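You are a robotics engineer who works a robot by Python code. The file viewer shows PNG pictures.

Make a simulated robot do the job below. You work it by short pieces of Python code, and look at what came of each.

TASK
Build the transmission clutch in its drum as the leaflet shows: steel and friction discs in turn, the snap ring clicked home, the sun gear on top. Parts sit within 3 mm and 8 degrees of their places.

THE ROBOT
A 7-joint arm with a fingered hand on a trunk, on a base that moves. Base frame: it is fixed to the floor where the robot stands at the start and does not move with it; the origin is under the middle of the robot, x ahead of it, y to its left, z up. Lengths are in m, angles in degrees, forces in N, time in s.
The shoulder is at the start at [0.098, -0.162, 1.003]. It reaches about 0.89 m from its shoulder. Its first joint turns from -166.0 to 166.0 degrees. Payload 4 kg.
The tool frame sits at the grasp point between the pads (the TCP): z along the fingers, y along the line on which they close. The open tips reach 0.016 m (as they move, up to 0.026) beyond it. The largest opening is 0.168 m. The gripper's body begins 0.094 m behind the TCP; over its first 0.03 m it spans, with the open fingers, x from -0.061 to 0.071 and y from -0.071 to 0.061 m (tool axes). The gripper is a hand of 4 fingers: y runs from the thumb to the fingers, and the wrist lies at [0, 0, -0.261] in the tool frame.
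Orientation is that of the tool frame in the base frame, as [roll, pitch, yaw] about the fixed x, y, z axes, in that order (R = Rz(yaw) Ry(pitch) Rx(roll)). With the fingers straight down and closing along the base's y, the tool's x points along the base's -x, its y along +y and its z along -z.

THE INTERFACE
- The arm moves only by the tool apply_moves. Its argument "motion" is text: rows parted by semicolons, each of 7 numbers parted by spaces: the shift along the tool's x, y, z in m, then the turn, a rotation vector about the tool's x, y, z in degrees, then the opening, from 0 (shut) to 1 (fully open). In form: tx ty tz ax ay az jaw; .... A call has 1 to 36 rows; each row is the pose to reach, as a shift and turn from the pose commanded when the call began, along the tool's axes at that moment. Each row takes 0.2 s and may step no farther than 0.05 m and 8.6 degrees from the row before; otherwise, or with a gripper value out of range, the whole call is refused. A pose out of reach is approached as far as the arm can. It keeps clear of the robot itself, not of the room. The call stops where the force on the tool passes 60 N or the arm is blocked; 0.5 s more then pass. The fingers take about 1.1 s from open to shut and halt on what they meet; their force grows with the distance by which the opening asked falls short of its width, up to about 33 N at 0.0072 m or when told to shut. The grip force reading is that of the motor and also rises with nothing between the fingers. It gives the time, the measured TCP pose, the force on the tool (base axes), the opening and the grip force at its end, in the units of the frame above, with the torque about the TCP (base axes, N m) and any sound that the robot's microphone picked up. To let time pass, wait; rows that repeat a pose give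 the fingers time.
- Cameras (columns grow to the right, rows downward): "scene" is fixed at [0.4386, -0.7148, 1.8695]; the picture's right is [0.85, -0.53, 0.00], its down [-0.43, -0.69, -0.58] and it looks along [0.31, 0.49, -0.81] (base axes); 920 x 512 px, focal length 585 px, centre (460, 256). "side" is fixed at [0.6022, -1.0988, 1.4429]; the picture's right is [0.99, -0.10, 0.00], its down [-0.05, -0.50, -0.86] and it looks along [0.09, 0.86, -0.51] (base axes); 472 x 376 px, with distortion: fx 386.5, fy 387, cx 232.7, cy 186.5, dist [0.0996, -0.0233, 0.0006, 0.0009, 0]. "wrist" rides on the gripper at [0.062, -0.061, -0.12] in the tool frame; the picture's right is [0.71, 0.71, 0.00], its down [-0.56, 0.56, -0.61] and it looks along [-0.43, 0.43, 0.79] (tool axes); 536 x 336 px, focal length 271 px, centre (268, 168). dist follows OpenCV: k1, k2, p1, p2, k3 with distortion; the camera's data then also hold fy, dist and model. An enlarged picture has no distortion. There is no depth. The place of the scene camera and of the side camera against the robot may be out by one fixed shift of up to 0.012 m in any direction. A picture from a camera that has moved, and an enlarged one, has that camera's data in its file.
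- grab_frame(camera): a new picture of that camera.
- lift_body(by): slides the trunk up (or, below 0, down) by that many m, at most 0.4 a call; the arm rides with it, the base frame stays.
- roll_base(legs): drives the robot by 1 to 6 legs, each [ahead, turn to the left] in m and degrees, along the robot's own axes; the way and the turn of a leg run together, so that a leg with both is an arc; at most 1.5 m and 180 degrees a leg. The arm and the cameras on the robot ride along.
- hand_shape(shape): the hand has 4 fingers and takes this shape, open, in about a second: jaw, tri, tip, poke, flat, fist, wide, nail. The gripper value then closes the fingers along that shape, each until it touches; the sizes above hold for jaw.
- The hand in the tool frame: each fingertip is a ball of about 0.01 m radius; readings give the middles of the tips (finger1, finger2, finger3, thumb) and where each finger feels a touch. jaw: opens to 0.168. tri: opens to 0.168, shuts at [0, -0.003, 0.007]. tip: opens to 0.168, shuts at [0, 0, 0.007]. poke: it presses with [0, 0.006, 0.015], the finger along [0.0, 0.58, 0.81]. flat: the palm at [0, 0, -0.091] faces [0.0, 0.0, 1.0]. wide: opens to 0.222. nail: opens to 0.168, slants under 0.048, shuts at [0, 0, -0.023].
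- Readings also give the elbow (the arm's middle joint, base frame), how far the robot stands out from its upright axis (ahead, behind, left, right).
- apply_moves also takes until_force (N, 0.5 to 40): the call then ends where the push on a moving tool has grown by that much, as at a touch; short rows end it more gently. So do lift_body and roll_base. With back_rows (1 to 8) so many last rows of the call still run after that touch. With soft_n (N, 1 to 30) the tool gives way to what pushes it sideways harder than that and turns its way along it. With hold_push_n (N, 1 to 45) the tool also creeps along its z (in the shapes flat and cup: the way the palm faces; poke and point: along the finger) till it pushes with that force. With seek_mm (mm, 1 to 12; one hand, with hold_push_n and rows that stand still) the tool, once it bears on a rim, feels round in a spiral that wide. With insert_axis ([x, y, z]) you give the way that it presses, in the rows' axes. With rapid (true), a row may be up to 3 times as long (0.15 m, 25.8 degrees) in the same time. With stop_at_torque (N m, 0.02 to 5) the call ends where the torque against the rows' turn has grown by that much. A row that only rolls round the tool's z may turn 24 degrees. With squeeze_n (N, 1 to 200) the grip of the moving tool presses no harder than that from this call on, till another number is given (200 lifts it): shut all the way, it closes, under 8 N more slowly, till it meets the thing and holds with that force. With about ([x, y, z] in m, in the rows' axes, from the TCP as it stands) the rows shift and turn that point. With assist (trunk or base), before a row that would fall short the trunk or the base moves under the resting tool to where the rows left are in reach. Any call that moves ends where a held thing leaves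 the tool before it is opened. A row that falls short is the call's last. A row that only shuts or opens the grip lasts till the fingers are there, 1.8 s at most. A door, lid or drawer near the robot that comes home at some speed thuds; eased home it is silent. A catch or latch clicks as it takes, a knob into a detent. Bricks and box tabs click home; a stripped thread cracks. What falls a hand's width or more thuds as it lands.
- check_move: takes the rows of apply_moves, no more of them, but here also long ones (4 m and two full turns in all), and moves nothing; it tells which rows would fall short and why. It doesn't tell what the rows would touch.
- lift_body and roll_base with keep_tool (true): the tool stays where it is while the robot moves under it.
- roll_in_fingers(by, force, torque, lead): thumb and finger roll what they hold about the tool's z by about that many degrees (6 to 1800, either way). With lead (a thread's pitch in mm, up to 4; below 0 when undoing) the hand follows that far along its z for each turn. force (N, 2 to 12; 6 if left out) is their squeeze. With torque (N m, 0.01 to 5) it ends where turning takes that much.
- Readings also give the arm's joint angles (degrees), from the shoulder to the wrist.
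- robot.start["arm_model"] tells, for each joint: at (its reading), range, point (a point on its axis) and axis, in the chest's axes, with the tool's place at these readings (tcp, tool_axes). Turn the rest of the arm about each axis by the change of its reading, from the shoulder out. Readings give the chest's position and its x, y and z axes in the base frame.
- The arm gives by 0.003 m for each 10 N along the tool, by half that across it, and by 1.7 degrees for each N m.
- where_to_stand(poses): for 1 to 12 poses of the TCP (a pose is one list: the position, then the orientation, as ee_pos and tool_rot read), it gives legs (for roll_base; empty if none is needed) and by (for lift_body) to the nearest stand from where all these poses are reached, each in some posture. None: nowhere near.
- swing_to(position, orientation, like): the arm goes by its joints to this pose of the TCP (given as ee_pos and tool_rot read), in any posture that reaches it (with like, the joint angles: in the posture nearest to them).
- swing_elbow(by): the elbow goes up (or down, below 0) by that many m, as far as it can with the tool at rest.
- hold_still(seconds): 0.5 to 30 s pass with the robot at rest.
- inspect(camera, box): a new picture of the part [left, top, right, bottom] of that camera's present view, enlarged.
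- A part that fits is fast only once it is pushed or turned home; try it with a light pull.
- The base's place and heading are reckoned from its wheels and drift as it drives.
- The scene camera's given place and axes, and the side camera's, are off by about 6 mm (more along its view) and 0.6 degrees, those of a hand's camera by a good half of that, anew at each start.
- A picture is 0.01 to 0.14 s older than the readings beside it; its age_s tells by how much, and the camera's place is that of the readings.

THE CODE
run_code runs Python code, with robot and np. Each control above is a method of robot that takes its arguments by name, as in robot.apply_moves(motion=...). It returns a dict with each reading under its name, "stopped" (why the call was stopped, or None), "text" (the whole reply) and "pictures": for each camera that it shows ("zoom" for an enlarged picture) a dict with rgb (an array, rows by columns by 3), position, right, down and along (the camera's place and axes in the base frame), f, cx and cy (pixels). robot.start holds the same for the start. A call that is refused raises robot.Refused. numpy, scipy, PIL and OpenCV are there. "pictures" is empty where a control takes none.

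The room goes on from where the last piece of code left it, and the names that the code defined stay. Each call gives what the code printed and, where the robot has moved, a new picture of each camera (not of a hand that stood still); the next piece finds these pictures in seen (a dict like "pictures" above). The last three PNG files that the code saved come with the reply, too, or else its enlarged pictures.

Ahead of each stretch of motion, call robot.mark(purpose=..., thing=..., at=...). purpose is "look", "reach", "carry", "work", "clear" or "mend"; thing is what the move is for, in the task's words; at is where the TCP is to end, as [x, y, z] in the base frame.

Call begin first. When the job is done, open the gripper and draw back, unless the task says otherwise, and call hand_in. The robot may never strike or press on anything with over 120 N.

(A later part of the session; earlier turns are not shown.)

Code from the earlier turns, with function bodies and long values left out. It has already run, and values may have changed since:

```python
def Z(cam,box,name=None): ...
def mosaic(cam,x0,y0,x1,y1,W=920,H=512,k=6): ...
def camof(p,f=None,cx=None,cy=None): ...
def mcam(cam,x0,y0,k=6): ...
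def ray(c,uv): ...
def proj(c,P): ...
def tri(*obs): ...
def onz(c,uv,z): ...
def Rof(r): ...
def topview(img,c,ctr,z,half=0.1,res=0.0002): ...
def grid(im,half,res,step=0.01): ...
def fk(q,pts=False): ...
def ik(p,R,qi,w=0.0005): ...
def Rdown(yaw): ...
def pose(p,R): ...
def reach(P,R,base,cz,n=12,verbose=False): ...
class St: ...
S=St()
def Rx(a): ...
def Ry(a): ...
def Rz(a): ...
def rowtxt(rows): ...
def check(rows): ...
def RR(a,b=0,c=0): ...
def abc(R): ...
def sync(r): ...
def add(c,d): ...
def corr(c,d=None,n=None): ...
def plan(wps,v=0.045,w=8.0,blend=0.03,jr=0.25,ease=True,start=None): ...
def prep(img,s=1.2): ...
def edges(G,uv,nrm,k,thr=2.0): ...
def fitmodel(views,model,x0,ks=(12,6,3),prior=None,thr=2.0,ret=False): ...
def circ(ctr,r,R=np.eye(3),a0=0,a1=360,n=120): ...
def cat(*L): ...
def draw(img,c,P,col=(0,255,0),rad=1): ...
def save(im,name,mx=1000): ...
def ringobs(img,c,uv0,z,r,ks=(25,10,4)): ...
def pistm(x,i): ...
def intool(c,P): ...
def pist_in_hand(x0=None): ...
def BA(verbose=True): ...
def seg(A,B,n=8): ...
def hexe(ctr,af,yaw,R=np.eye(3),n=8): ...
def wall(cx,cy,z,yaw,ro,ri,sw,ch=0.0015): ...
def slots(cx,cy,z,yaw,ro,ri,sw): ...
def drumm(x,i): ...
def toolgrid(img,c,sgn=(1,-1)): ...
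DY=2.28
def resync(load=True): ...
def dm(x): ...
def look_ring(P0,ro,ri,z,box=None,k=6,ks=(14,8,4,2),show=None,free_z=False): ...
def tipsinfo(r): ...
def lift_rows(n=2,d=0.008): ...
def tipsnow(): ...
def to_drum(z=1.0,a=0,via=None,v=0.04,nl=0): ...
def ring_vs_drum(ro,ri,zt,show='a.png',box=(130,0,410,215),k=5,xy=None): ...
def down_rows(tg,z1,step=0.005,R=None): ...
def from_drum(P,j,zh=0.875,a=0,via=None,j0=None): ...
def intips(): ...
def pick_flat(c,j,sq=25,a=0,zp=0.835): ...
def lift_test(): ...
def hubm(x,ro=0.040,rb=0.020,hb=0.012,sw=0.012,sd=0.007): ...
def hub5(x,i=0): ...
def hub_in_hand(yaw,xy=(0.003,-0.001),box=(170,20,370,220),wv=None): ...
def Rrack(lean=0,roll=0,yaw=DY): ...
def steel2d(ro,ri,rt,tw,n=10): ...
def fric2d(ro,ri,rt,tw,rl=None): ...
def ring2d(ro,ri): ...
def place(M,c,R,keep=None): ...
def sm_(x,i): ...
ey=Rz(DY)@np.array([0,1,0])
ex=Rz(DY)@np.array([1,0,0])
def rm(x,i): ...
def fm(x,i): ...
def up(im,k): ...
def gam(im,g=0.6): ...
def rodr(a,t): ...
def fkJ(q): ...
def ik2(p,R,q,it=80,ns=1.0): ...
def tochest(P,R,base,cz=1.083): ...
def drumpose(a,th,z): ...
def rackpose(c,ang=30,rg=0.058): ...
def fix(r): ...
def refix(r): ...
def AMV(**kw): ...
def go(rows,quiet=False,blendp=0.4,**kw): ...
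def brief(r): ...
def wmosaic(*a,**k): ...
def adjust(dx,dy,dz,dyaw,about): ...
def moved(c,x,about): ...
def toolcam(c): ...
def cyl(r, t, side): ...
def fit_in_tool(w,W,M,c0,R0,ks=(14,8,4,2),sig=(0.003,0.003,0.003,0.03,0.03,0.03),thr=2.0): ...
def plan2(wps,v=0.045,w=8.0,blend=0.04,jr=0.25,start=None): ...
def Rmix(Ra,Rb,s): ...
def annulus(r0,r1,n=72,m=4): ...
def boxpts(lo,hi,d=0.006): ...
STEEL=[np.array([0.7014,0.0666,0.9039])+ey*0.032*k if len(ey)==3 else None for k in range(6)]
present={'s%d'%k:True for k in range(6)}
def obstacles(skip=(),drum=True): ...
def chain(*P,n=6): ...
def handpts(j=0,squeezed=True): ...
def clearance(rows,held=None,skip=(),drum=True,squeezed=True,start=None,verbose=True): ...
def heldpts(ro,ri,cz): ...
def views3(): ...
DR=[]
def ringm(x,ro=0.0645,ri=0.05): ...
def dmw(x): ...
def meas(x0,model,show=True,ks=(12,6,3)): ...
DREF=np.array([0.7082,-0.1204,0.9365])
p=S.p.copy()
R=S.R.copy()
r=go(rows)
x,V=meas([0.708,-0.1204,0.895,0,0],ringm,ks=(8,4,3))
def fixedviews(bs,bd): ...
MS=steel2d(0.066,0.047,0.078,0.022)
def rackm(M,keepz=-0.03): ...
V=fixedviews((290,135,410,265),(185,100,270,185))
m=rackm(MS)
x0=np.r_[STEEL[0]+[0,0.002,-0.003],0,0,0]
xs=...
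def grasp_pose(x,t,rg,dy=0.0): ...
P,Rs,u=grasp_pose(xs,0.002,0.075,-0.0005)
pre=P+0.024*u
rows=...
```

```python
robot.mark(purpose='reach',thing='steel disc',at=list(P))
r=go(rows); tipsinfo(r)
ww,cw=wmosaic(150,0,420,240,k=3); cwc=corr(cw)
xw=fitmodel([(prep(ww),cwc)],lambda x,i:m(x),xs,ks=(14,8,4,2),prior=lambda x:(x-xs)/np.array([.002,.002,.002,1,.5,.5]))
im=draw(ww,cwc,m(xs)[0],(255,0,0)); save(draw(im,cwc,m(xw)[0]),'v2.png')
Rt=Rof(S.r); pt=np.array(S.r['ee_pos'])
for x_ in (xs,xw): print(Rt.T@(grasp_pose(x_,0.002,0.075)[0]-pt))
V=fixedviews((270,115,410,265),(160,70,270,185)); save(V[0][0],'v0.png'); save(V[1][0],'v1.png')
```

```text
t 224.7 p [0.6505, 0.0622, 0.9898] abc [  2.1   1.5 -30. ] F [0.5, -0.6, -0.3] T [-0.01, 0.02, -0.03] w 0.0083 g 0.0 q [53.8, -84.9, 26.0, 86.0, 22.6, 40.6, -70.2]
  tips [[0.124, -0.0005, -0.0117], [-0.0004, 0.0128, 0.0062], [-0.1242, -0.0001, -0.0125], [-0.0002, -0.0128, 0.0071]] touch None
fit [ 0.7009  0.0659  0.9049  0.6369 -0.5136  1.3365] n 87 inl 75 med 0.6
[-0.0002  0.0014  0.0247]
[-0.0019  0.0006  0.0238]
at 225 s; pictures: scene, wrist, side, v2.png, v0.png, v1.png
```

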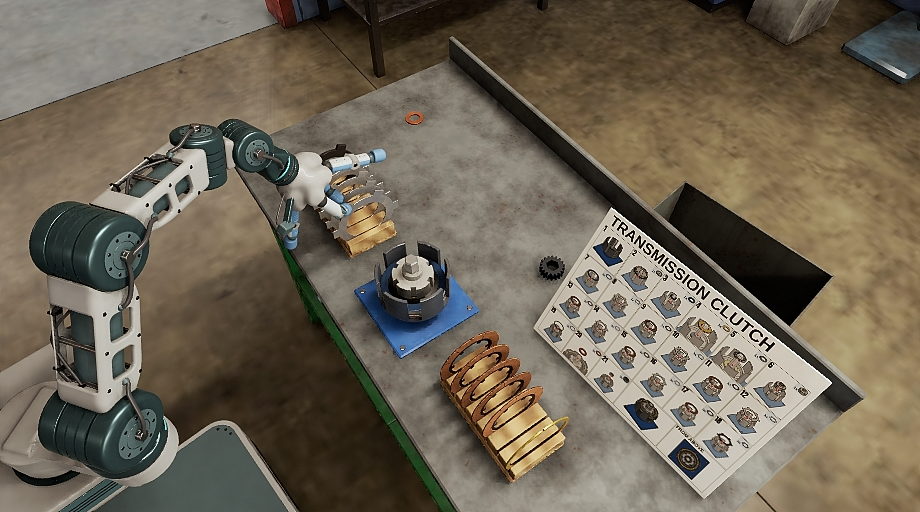

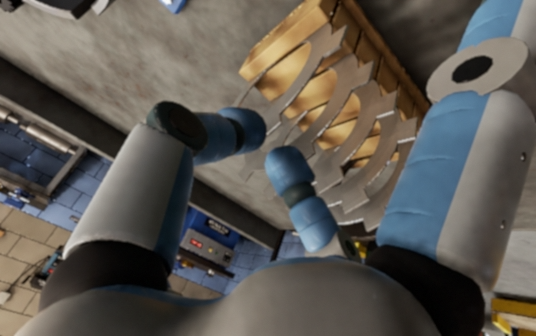

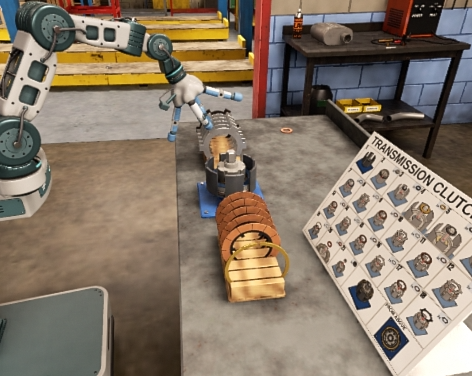

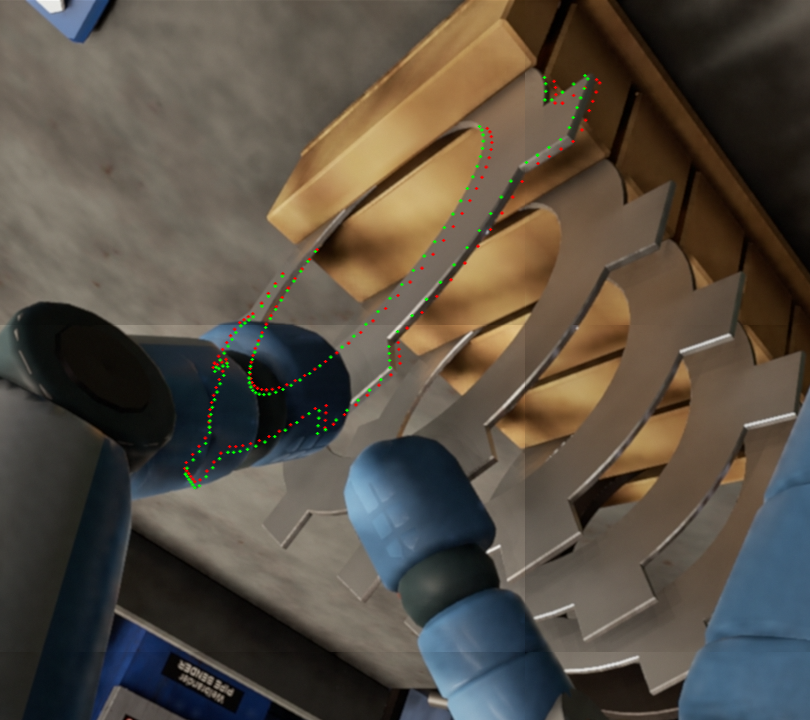

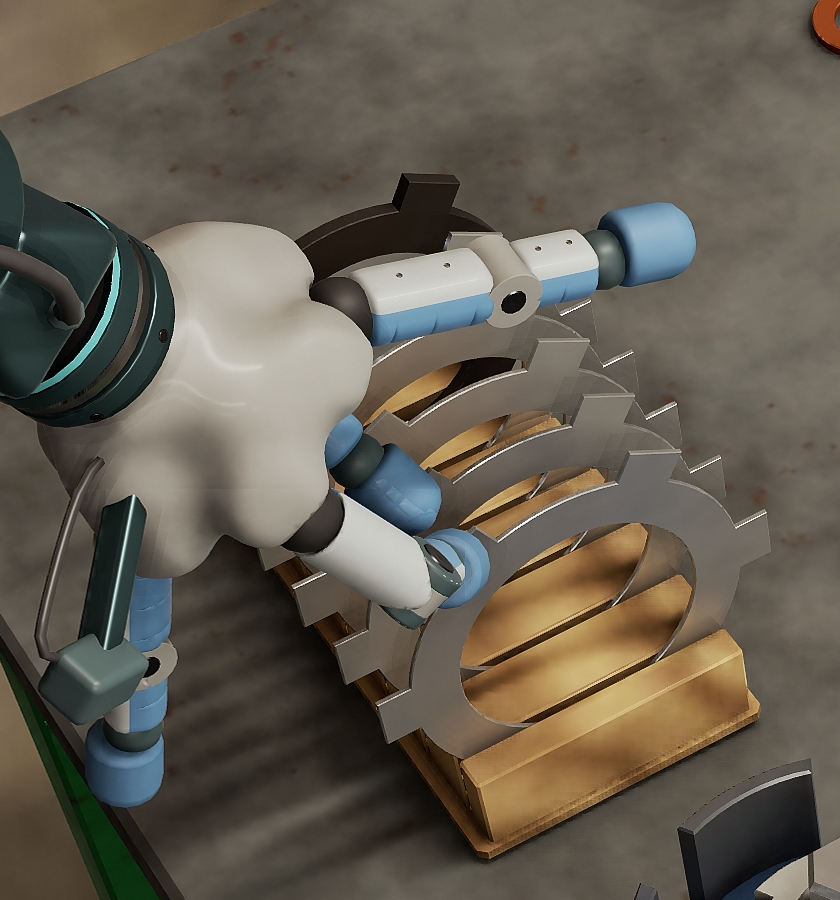

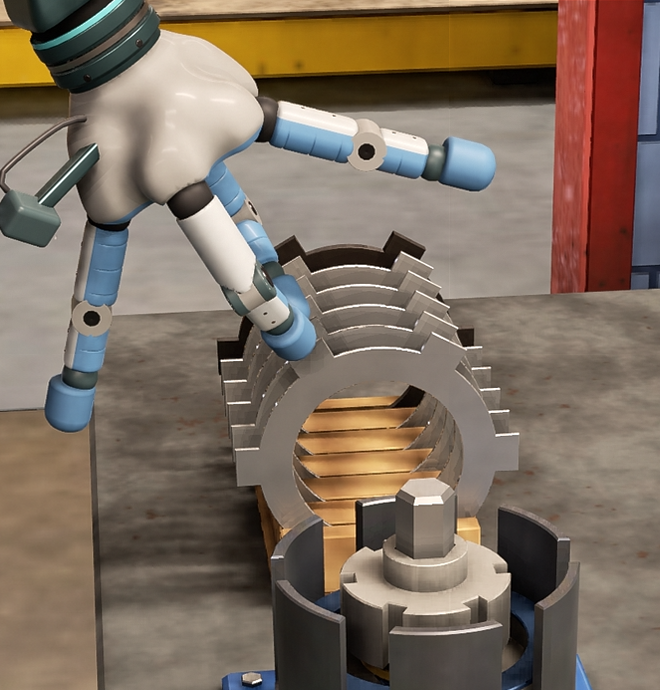

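```python
def line(p1,n,R=None,j=None):
    return [(S.p+(np.array(p1)-S.p)*k/n,S.R if R is None else Rmix(S.R,R,k/n),S.j if j is None else j) for k in range(1,n+1)]
tgt=pt+Rt@[-0.001,0.0006,0.0243]; print(tgt,S.p+0.024*S.R[:,2])
r=go(line(tgt,5),until_force=3); tipsinfo(r); print(r['stopped'])
if not r['stopped']:
    r=go([(S.p,S.R,0.0)],squeeze_n=200); tipsinfo(r)
ww,cw=wmosaic(180,20,380,220,k=4); save(ww,'v2.png')
```

```text
[0.6635 0.0638 0.9693] [0.6627 0.0638 0.9688]
t 226.2 p [0.6628, 0.065, 0.9719] abc [  2.1   1.6 -30. ] F [-0.1, 0.2, 0.4] T [-0.01, 0.0, -0.01] w 0.0083 g 0.0 q [53.0, -82.9, 29.2, 85.1, 21.1, 38.3, -69.7]
  tips [[0.124, -0.0005, -0.0117], [-0.0004, 0.0128, 0.0062], [-0.1242, -0.0001, -0.0125], [-0.0002, -0.0128, 0.0071]] touch None
None
t 227.2 p [0.6635, 0.0639, 0.971] abc [  2.1   1.5 -29.9] F [0.6, 0.1, 0.3] T [0.02, -0.02, 0.03] w 0.0005 g 33.3 q [53.0, -82.9, 29.3, 85.1, 21.1, 38.2, -69.7]
  extra {'mean force': [0.1, -0.07, 0.16]}
  tips [[0.1201, 0.0002, -0.0086], [-0.0004, 0.0073, 0.0062], [-0.1201, -0.0007, -0.0091], [0.0003, -0.0054, 0.0054]] touch [None, [0.0002, 0.0023, 0.0056], None, [-0.0009, 0.0002, 0.0052]]
at 227 s; pictures: scene, wrist, side, v2.png
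```

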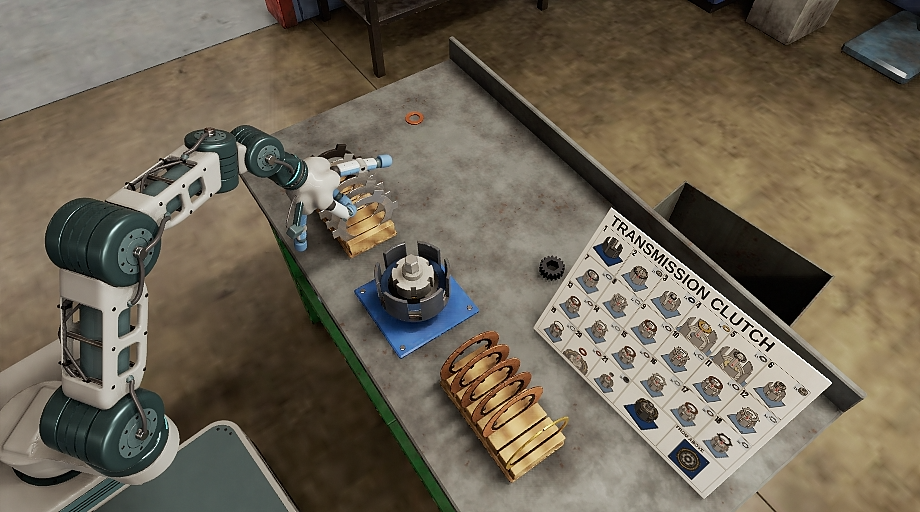

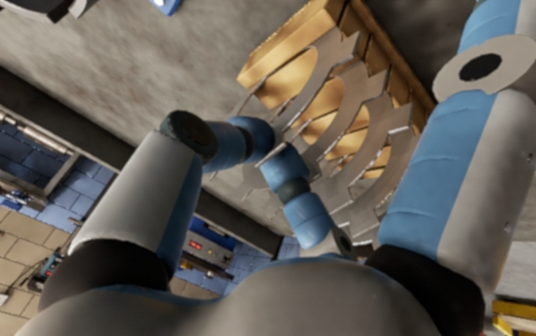

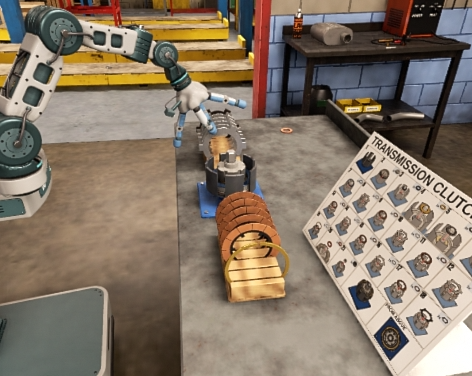

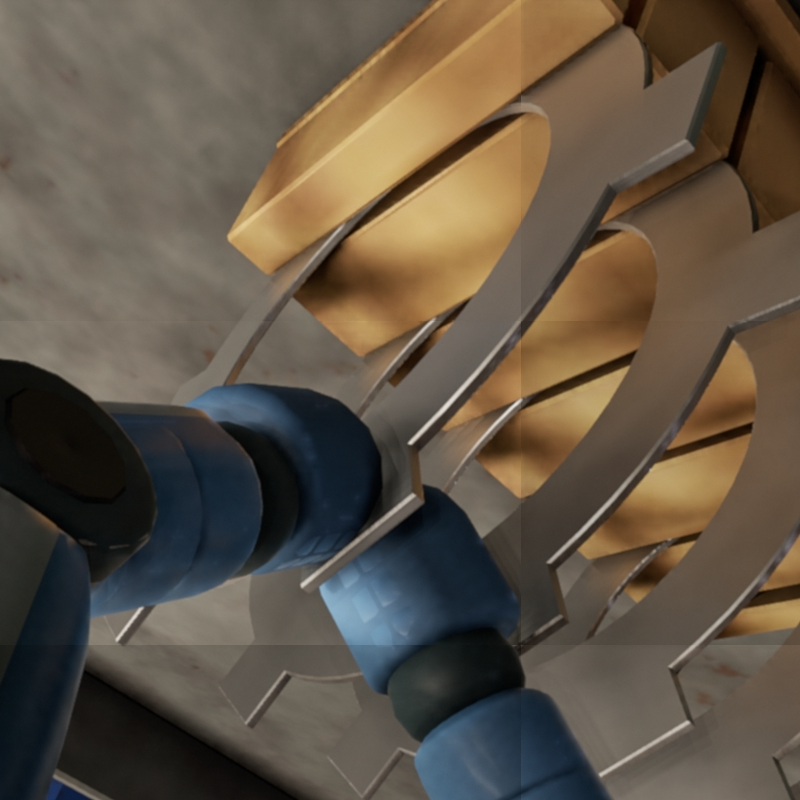

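```python
def steelheld(cz,sag=0):
    A=annulus(0.047,0.066); T=np.vstack([boxpts([0.066,-0.011,0],[0.078,0.0111,0],0.0055)@Rz(90+60*i).T for i in range(6)])
    return (np.vstack([A,T])[:,[0,2,1]]+[0,0,cz])@Rx(-sag).T
TH=5; Rd=RR(90+DY,-(90-TH))
print([round(Rmix(S.R,Rd,s)[2,0],2) for s in np.linspace(0,1,11)])
pd=np.array([*DREF[:2],0.99])-0.075*ex+[0,0,0]
p=S.p.copy()
wp=[(p+[0,0,0.02],S.R,0),(p+[0,0,0.06],S.R,0),([p[0]-0.015,p[1]-0.02,1.075],Rmix(S.R,Rd,0.35),0),([0.635,-0.06,1.055],Rmix(S.R,Rd,0.8),0),(pd+[0,0,0.03],Rd,0),(pd,Rd,0)]
rows=plan2(wp,blend=0.03)
clearance(rows,steelheld(0.0766,5),skip=('s0',)); print(check(rows))
```

```text
[np.float64(-0.5), np.float64(-0.56), np.float64(-0.59), np.float64(-0.59), np.float64(-0.57), np.float64(-0.53), np.float64(-0.46), np.float64(-0.37), np.float64(-0.26), np.float64(-0.14), np.float64(0.0)]
0 [0.663 0.064 0.986] spread:40(s1) pinch:8(s1) held:-0(srack)
1 [0.663 0.064 1.018] pinch:21(s1) held:1(srack)
2 [0.66  0.06  1.039] held:15(srack)
3 [0.657 0.056 1.049] held:29(s1)
4 [0.654 0.052 1.058] held:37(s1)
5 [0.651 0.047 1.067] 
6 [0.648 0.04  1.074] 
7 [0.646 0.024 1.071] held:29(drum)
8 [0.643 0.007 1.068] held:25(drum)
9 [ 0.641 -0.01   1.065] held:27(drum)
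10 [ 0.639 -0.028  1.061] held:12(drum)
11 [ 0.637 -0.045  1.058] held:13(drum)
12 [ 0.635 -0.063  1.053] held:22(drum)
13 [ 0.634 -0.086  1.041] held:31(drum)
14 [ 0.634 -0.109  1.028] held:35(drum)
15 [ 0.633 -0.123  1.005] pinch:37(drum) held:33(drum)
16 [ 0.633 -0.123  0.99 ] pinch:24(drum) held:26(drum)
every row is in reach
fingertips at the last pose, as now bent (base frame): [[0.63, -0.244, 0.99], [0.639, -0.123, 0.981], [0.621, -0.004, 0.99], [0.64, -0.123, 0.995]]
at 227 s; pictures: scene, wrist, side
```

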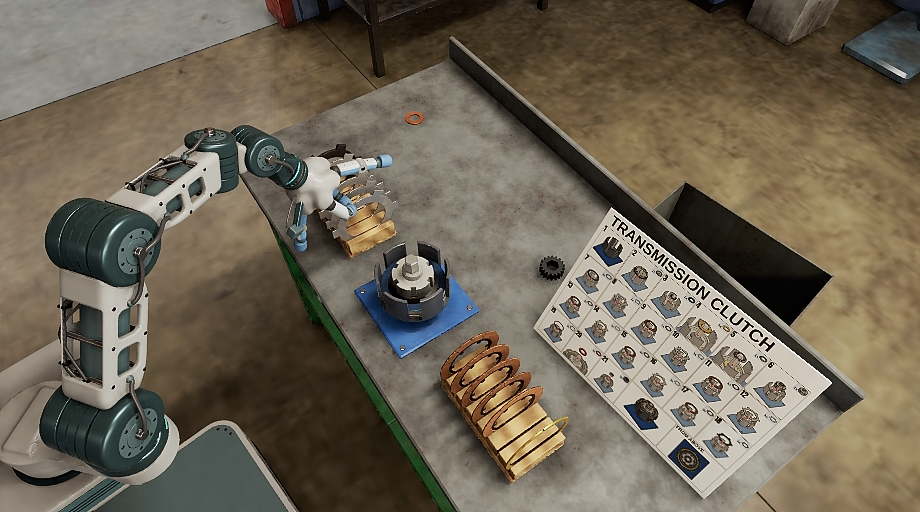

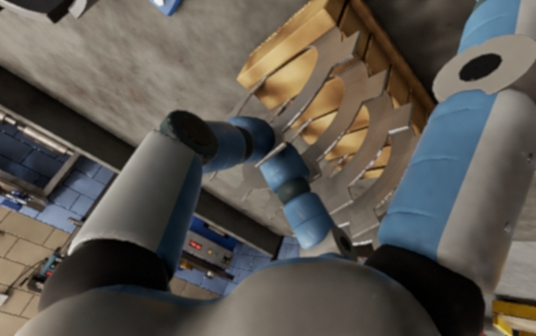

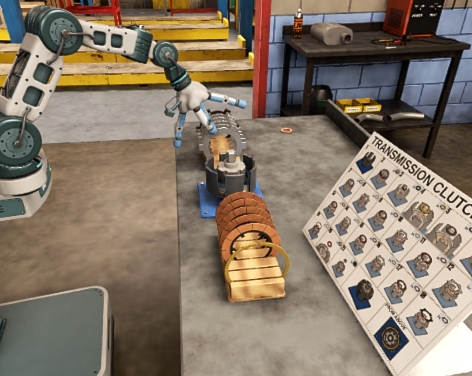

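```python
present['s0']=False
robot.mark(purpose='carry',thing='steel disc',at=[0.633,-0.123,0.925])
up=-S.R[:,2]*np.cos(np.radians(30))-S.R[:,0]*0.5; print(up)
p=S.p.copy()
r=go([(p+up*d,S.R,0) for d in (0.004,0.014,0.03,0.046,0.058)]); tipsinfo(r)
Rt=Rof(S.r); pt=np.array(S.r['ee_pos'])
V=fixedviews((280,115,410,265),(170,70,270,185))
x0=xs.copy(); x0[:3]+=up*0.058
m2_=rackm(MS,-0.1)
xl=fitmodel([(prep(w),c) for w,c in V],lambda x,i:m2_(x),x0,ks=(14,8,4,2),prior=lambda x:(x-x0)/np.array([.01,.005,.01,3,10,1]))
for i,(w,c) in enumerate(V): save(draw(w,c,m2_(xl)[0]),'v%d.png'%i)
print(Rt.T@(xl[:3]-pt))
```

```text
[ 0.0013 -0.0259  0.9997]
t 228.6 p [0.6632, 0.0619, 1.0293] abc [  2.1   1.6 -29.9] F [-0.1, 0.3, -1.5] T [-0.01, 0.06, -0.02] w 0.0006 g 33.1 q [49.4, -79.4, 24.0, 81.2, 24.3, 46.7, -74.4]
  tips [[0.0976, -0.0002, 0.0046], [-0.0004, 0.0073, 0.0062], [-0.0967, -0.0009, 0.0044], [0.0003, -0.0054, 0.0054]] touch [None, [0.0002, 0.0014, 0.0047], None, [-0.0004, -0.0013, 0.0048]]
fit [ 0.6966  0.0643  0.9612  0.544  -2.9436 -0.4854] n 392 inl 349 med 0.52
[ 0.0049 -0.0007  0.0757]
at 229 s; pictures: scene, wrist, side, v0.png, v1.png
```

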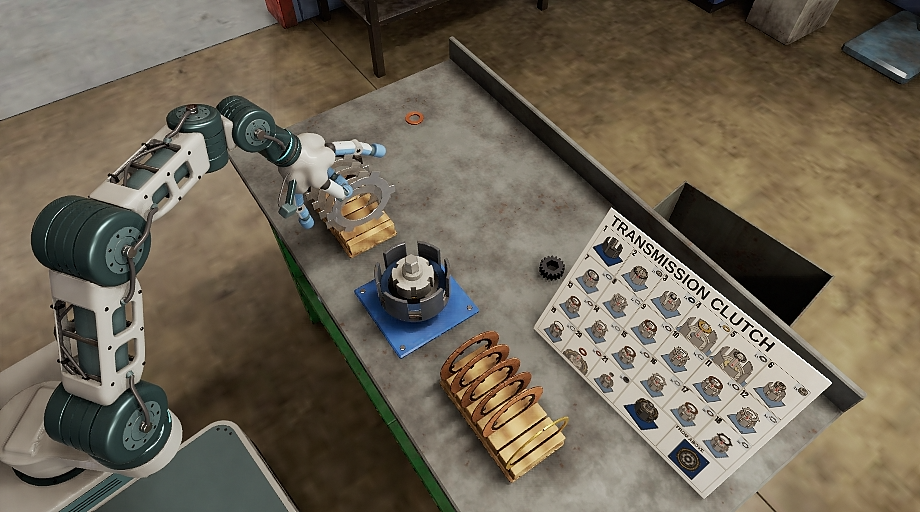

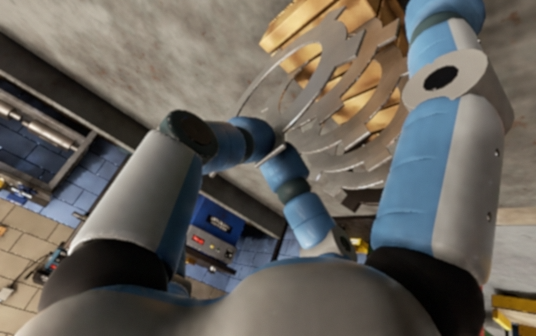

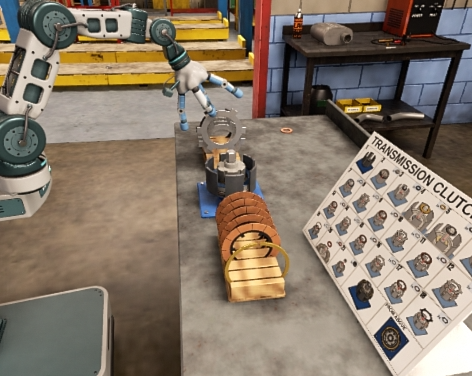

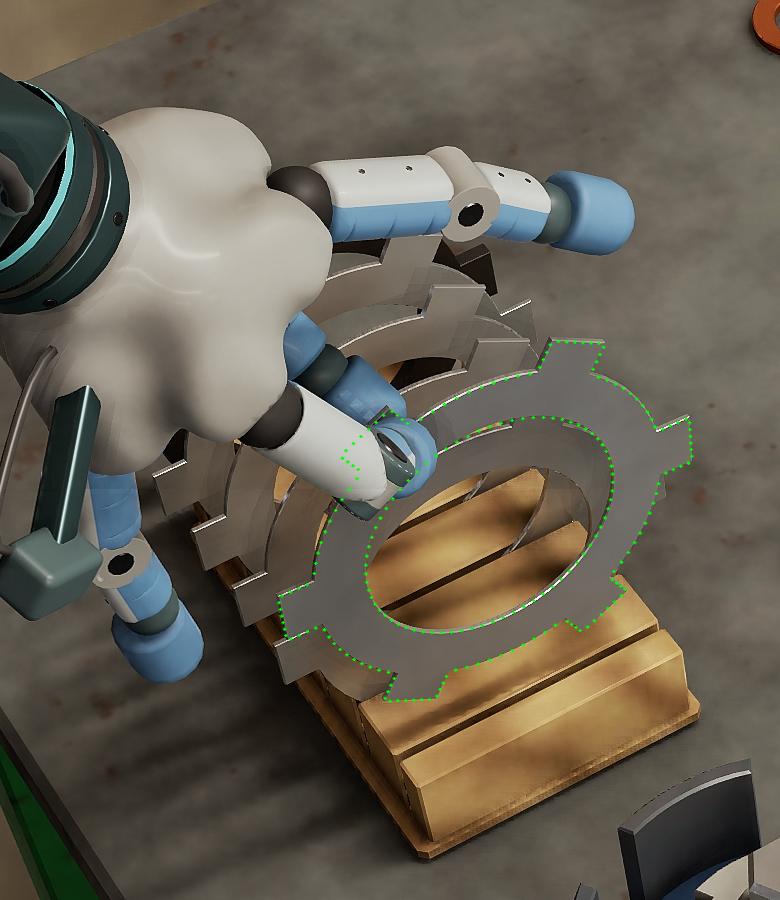

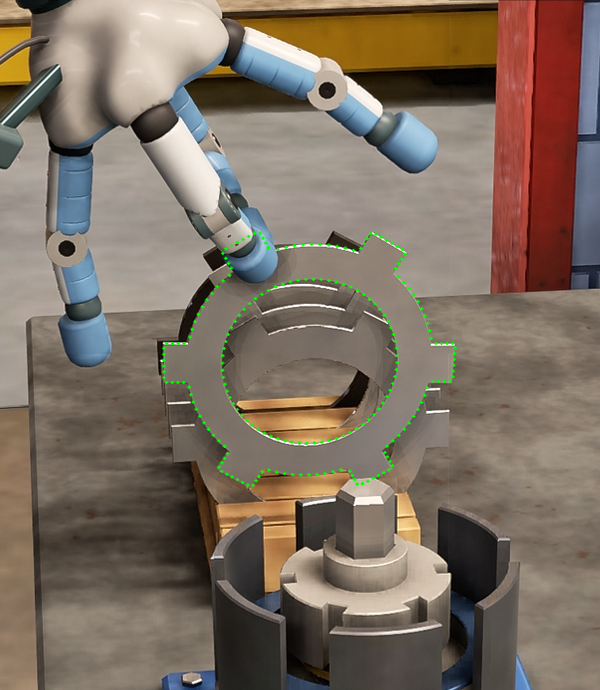

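```python
def Rabc(Ra,Rb,s):
    A=abc(Ra);B=abc(Rb); return RR(*(A+(B-A)*s))
TH=5; Rd=RR(95.8,-(90-TH))
pd=np.array([*DREF[:2],0.98])-0.0745*ex
p=S.p.copy(); R=S.R.copy()
wp=[([p[0]-0.012,p[1]-0.015,1.075],Rabc(R,Rd,0.3),0),([0.64,-0.01,1.078],Rabc(R,Rd,0.58),0),([0.635,-0.07,1.055],Rabc(R,Rd,0.85),0),(pd+[0,0,0.035],Rd,0),(pd,Rd,0)]
rows=plan2(wp,blend=0.04)
o=clearance(rows,steelheld(0.0766,5)); ck=check(rows); print(ck)
mn=min(v[0] for b in o for v in b.values()); print(mn)
if mn>0.012 and ck.startswith('every'):
    r=go(rows); tipsinfo(r)
    def discm(M,keepx=-0.05):
        def f(x): return place(M,x[:3],Rz(DY)@Ry(x[3])@Rx(x[4])@Rz(x[5]),keep=lambda P:P[:,0]>keepx)
        return f
    sm=discm(MS)
    x,V=meas([0.708,-0.1204,0.967,11,0,0],sm,ks=(20,12,6,3)); print(x[:3]-DREF)
```

```text
0 [0.662 0.061 1.032] held:17(srack)
1 [0.661 0.059 1.04 ] held:21(srack)
2 [0.658 0.056 1.049] held:25(s1)
3 [0.656 0.053 1.059] held:27(s1)
4 [0.653 0.049 1.068] held:29(s1)
5 [0.65  0.042 1.075] held:34(s1)
6 [0.648 0.029 1.076] held:27(drum)
7 [0.645 0.015 1.077] held:23(drum)
8 [0.642 0.001 1.077] held:28(drum)
9 [ 0.64  -0.014  1.076] held:16(drum)
10 [ 0.638 -0.03   1.07 ] held:12(drum)
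11 [ 0.637 -0.046  1.064] held:16(drum)
12 [ 0.636 -0.062  1.058] held:27(drum)
13 [ 0.635 -0.083  1.045] held:34(drum)
14 [ 0.634 -0.109  1.024] held:33(drum)
15 [ 0.634 -0.122  0.996] pinch:28(drum) held:28(drum)
16 [ 0.634 -0.123  0.98 ] pinch:16(drum) held:16(drum)
every row is in reach
fingertips at the last pose, as now bent (base frame): [[0.65, -0.219, 0.978], [0.64, -0.123, 0.97], [0.63, -0.026, 0.979], [0.64, -0.123, 0.984]]
0.011565820465782709
at 229 s; pictures: scene, wrist, side
```

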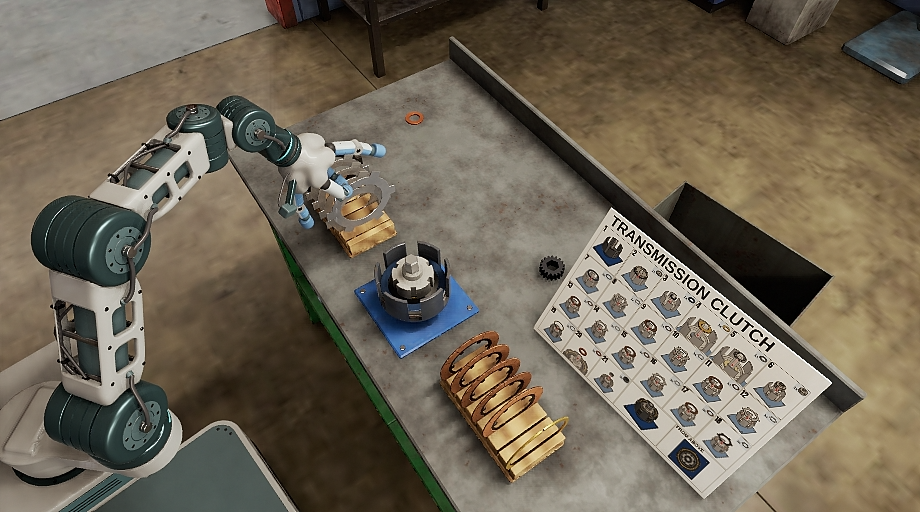

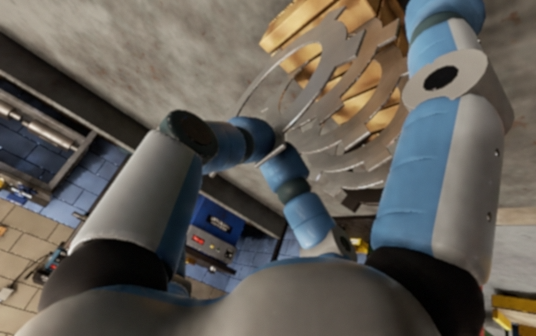

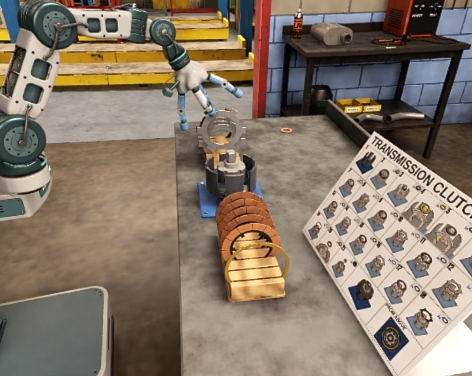

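```python
def discm(M,keepx=-0.05):
    def f(x): return place(M,x[:3],Rz(DY)@Ry(x[3])@Rx(x[4])@Rz(x[5]),keep=lambda P:P[:,0]>keepx)
    return f
sm=discm(MS)
wp=[([p[0]-0.012,p[1]-0.012,1.078],Rabc(R,Rd,0.3),0),([0.64,0.0,1.087],Rabc(R,Rd,0.58),0),([0.635,-0.065,1.065],Rabc(R,Rd,0.85),0),(pd+[0,0,0.04],Rd,0),(pd,Rd,0)]
rows=plan2(wp,blend=0.04)
o=clearance(rows,steelheld(0.0766,5),verbose=False); ck=check(rows); print(ck)
print([round(min(v[0] for v in b.values())*1000) for b in o])
mn=min(v[0] for b in o for v in b.values())
if mn>0.014 and ck.startswith('every'):
    r=go(rows); tipsinfo(r)
    x,V=meas([0.708,-0.1204,0.967,11,0,0],sm,ks=(20,12,6,3)); print(x[:3]-DREF)
```

```text
every row is in reach
fingertips at the last pose, as now bent (base frame): [[0.65, -0.219, 0.978], [0.64, -0.123, 0.97], [0.63, -0.026, 0.979], [0.64, -0.123, 0.984]]
[17, 21, 24, 26, 28, 33, 33, 30, 38, 27, 24, 27, 36, 43, 37, 28, 16]
t 233.2 p [0.6367, -0.1248, 0.979] abc [ 94.7 -85.   -1.1] F [-0.1, 0.1, -1.4] T [0.02, 0.09, 0.02] w 0.001 g 33.1 q [85.9, -108.2, 42.8, 127.0, 60.7, -60.2, -120.5]
  tips [[0.0976, -0.0002, 0.0046], [-0.0003, 0.0076, 0.0045], [-0.0965, 0.0, 0.0049], [-0.0003, -0.0071, 0.0048]] touch [None, [0.0004, 0.0006, 0.0062], None, [0.0, -0.0009, 0.0035]]
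fit [ 0.7102 -0.1223  0.9617 14.6459  0.0762  1.2128] n 368 inl 351 med 0.48
[ 0.002  -0.0019  0.0252]
at 233 s; pictures: scene, wrist, side, v0.png, v1.png
```

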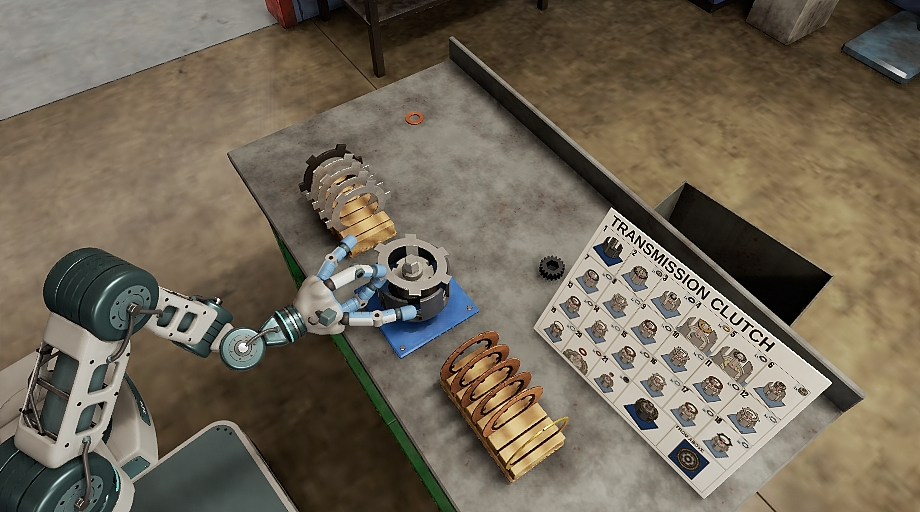

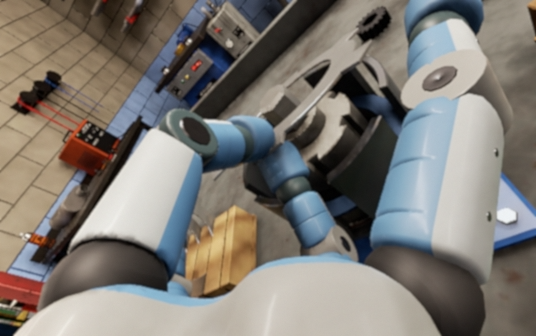

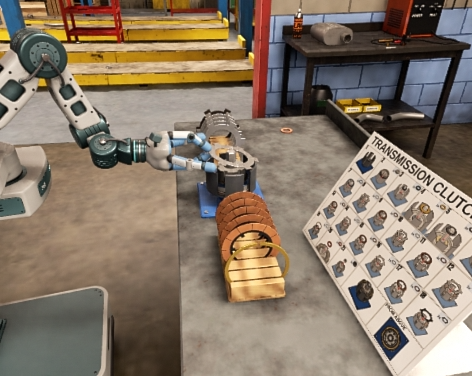

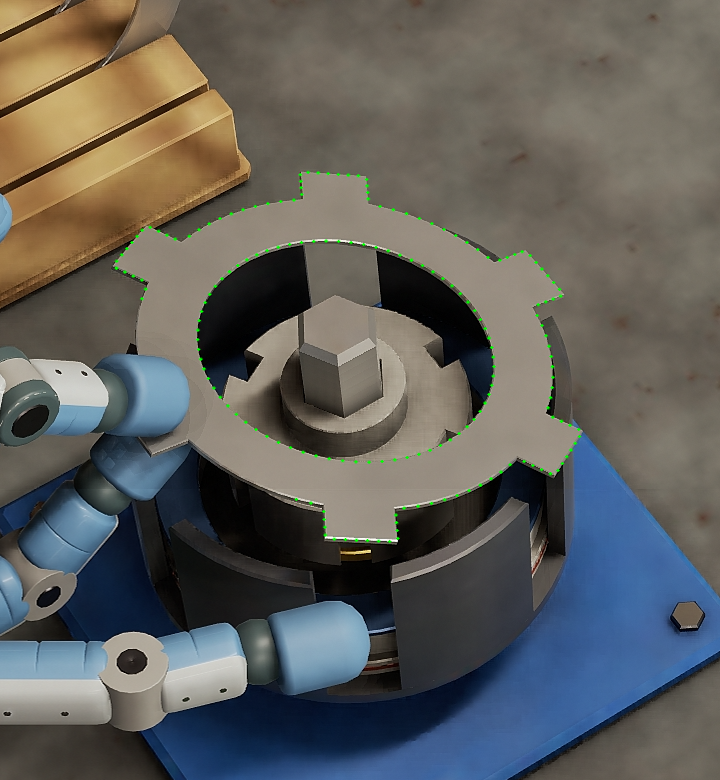

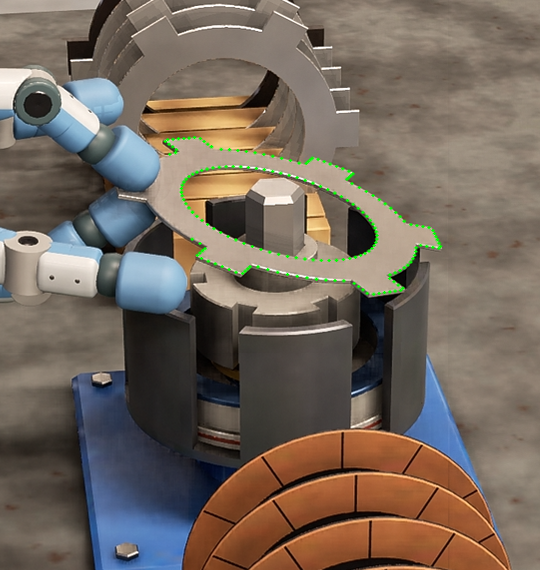

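```python
def corrected(x,tilt,off=(0,0),dz=0.0):
    """hand pose (command frame) that puts the disc on the drum axis with the given tilt"""
    Rn=Rz(DY)@Ry(x[3])@Rx(x[4])@Rz(x[5]); Rw=Rz(DY)@Ry(tilt); dR=Rw@Rn.T
    pt=np.array(S.r['ee_pos']); c=x[:3]
    cn=np.array([DREF[0]+off[0],DREF[1]+off[1],c[2]+dz])
    pn=cn+dR@(pt-c)
    return S.p+(pn-pt),dR@S.R,pn
p1,R1,pn=corrected(x,11.5,(-0.0003,0),-0.008); print(S.p,p1,pn,abc(R1))
rows=line(p1,2,R1); print(check(rows+[(p1-[0,0,0.045],R1,0)]))
r=go(rows)
x,V=meas([0.708,-0.1204,0.9537,11.5,0,0],sm,ks=(10,6,3)); print(x[:3]-DREF)
```

```text
[ 0.6349 -0.1239  0.9798] [ 0.6317 -0.1205  0.9677] [ 0.6335 -0.1214  0.9669] [108.9367 -88.0628  14.3213]
every row is in reach
fingertips at the last pose, as now bent (base frame): [[0.644, -0.216, 0.922], [0.636, -0.12, 0.915], [0.63, -0.023, 0.921], [0.637, -0.119, 0.929]]
t 234.0 p [0.6317, -0.1219, 0.9675] abc [111.2 -88.2  16.4] F [1.0, -0.1, -1.5] T [0.03, 0.11, 0.05] w 0.001 g 33.5 q [95.1, -118.1, 51.9, 117.4, 67.3, -60.1, -115.4]
fit [ 0.7078 -0.1186  0.9536 11.5903 -0.002   0.4531] n 361 inl 333 med 0.47
[-0.0004  0.0018  0.0171]
at 234 s; pictures: scene, wrist, side, v0.png, v1.png
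```

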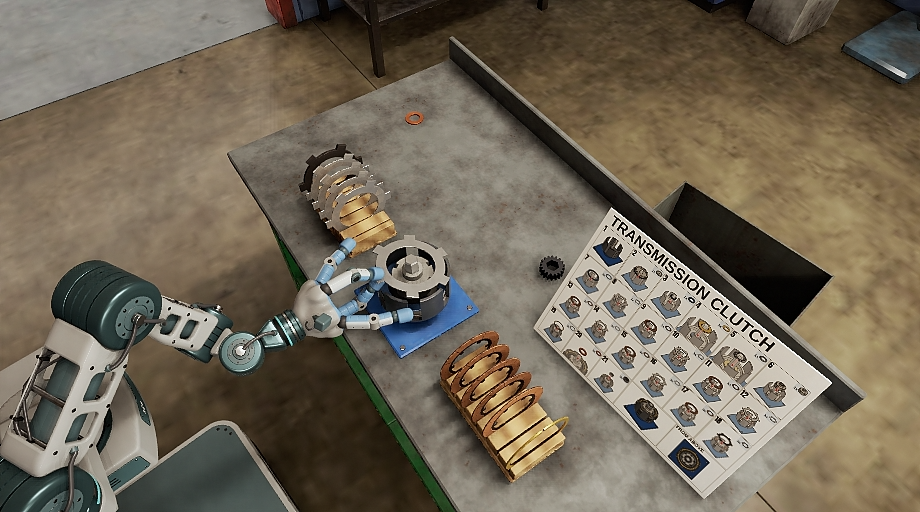

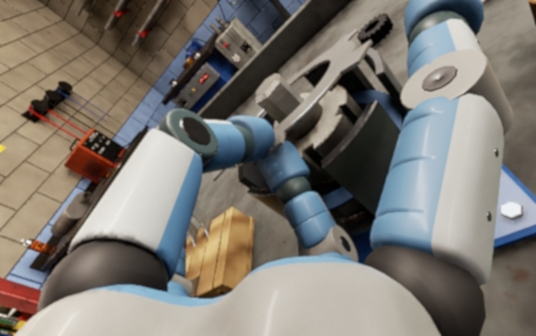

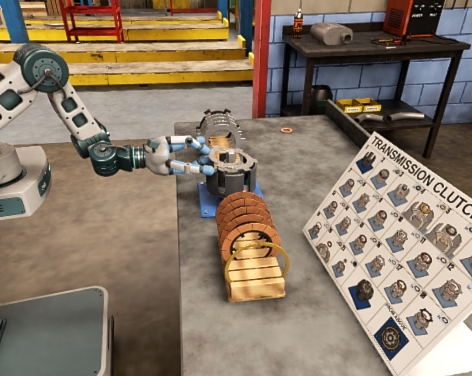

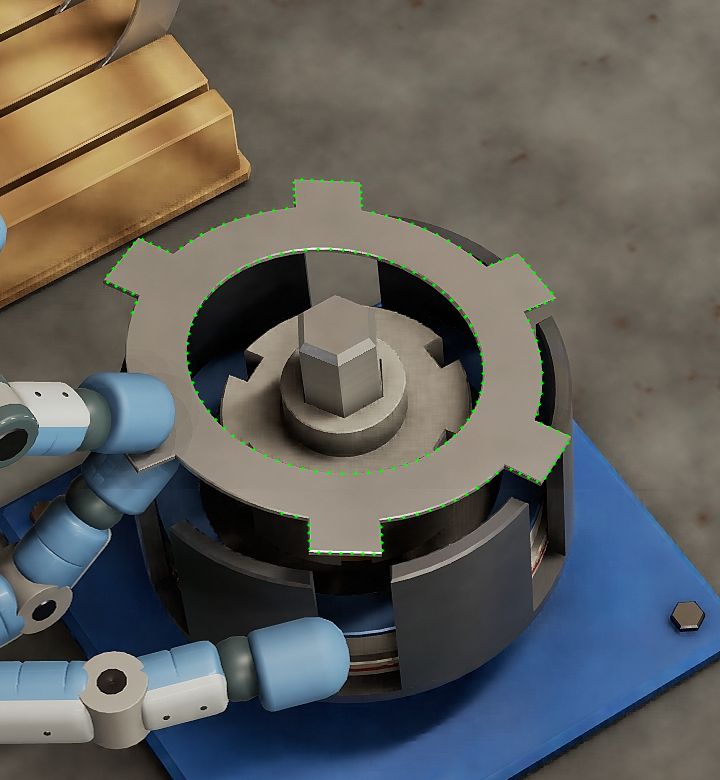

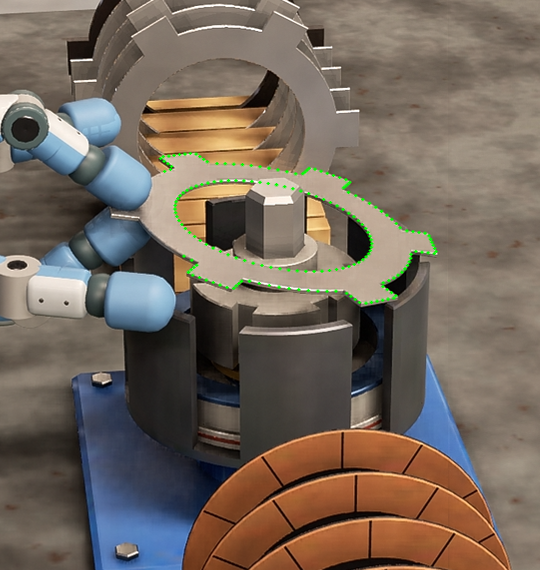

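```python
p1,R1,pn=corrected(x,x[3],(-0.0003,0.0002),-0.002); print(S.p,p1,pn)
r=go(line(p1,1,R1))
x,V=meas([0.708,-0.1204,0.9517,11.5,0,0],sm,ks=(8,5,3)); print(x[:3]-DREF)
```

```text
[ 0.6317 -0.1211  0.9678] [ 0.6318 -0.122   0.9658] [ 0.6318 -0.1229  0.9655]
t 234.5 p [0.6327, -0.1223, 0.9642] abc [106.1 -88.1  11.9] F [0.4, 0.3, -2.1] T [0.0, 0.11, 0.03] w 0.001 g 32.8 q [95.6, -118.7, 52.4, 116.9, 67.6, -59.4, -115.0]
fit [ 0.7071 -0.1211  0.9521 11.6407  0.0244  0.0241] n 359 inl 333 med 0.47
[-0.0011 -0.0007  0.0156]
at 235 s; pictures: scene, wrist, side, v0.png, v1.png
```

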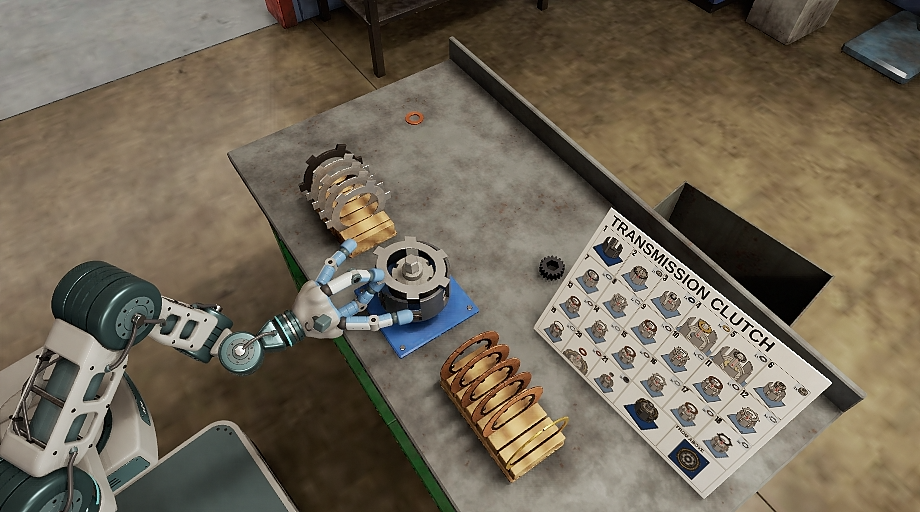

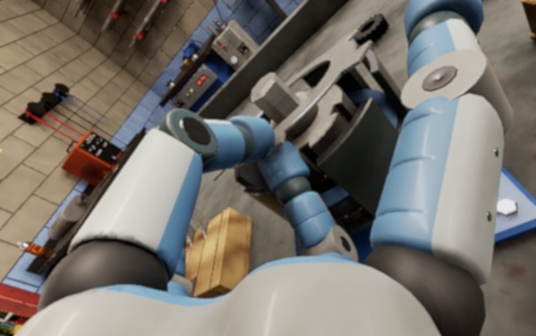

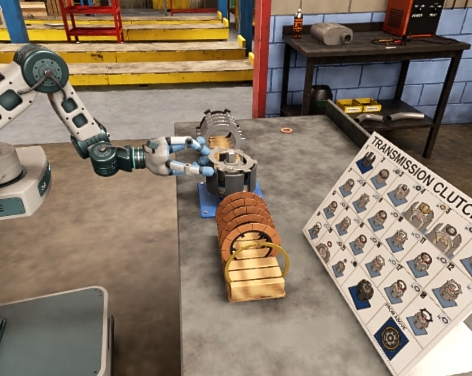

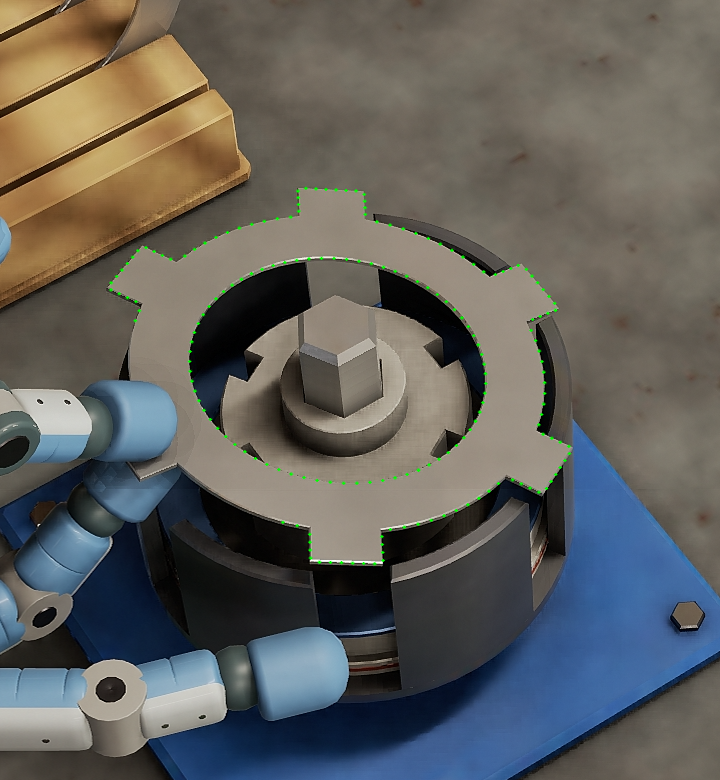

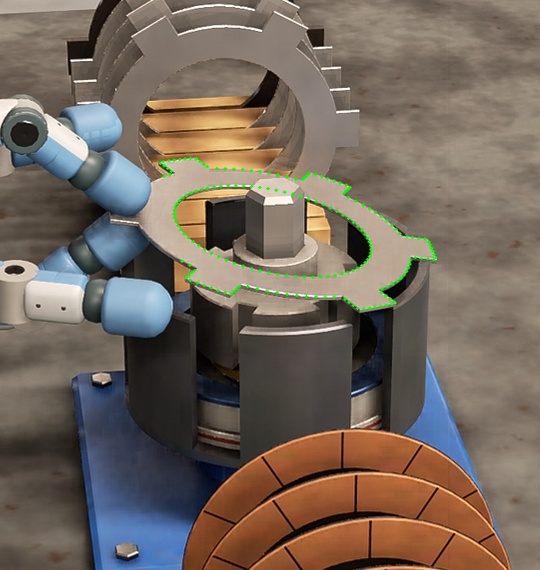

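```python
tg=S.p[:2]+[0.0008,0.0005]
dz=S.p[2]-S.r['ee_pos'][2]
r=go(down_rows(tg,0.921+0.001,0.005),until_force=2.5); tipsinfo(r); print(r['stopped'])
x,V=meas([0.708,-0.1204,r['ee_pos'][2]-0.0125,11.5,0,0],sm,ks=(8,5,3)); print(x[:3]-DREF)
```

```text
t 236.7 p [0.6329, -0.1225, 0.9324] abc [108.9 -88.   14.7] F [0.6, -1.5, -1.4] T [-0.02, 0.11, -0.04] w 0.0011 g 33.0 q [98.1, -120.8, 60.3, 110.8, 70.2, -60.3, -112.0]
  extra {'stopped in row 9': "the force on the tool changed by as much as was asked; the commanded pose now lies on the row's line, as far along as the tool got"}
  tips [[0.0976, -0.0002, 0.0046], [-0.0003, 0.0076, 0.0045], [-0.0965, 0.0, 0.0049], [-0.0003, -0.0071, 0.0048]] touch [None, [0.0, 0.0015, 0.0062], None, [0.0002, -0.0017, 0.0043]]
stopped in row 9: the force on the tool changed by as much as was asked; the commanded pose now lies on the row's line, as far along as the tool got
fit [ 0.7079 -0.1201  0.9185 12.2499 -0.0947 -0.1962] n 283 inl 245 med 0.44
[-0.0003  0.0003 -0.018 ]
at 237 s; pictures: scene, wrist, side, v0.png, v1.png
```

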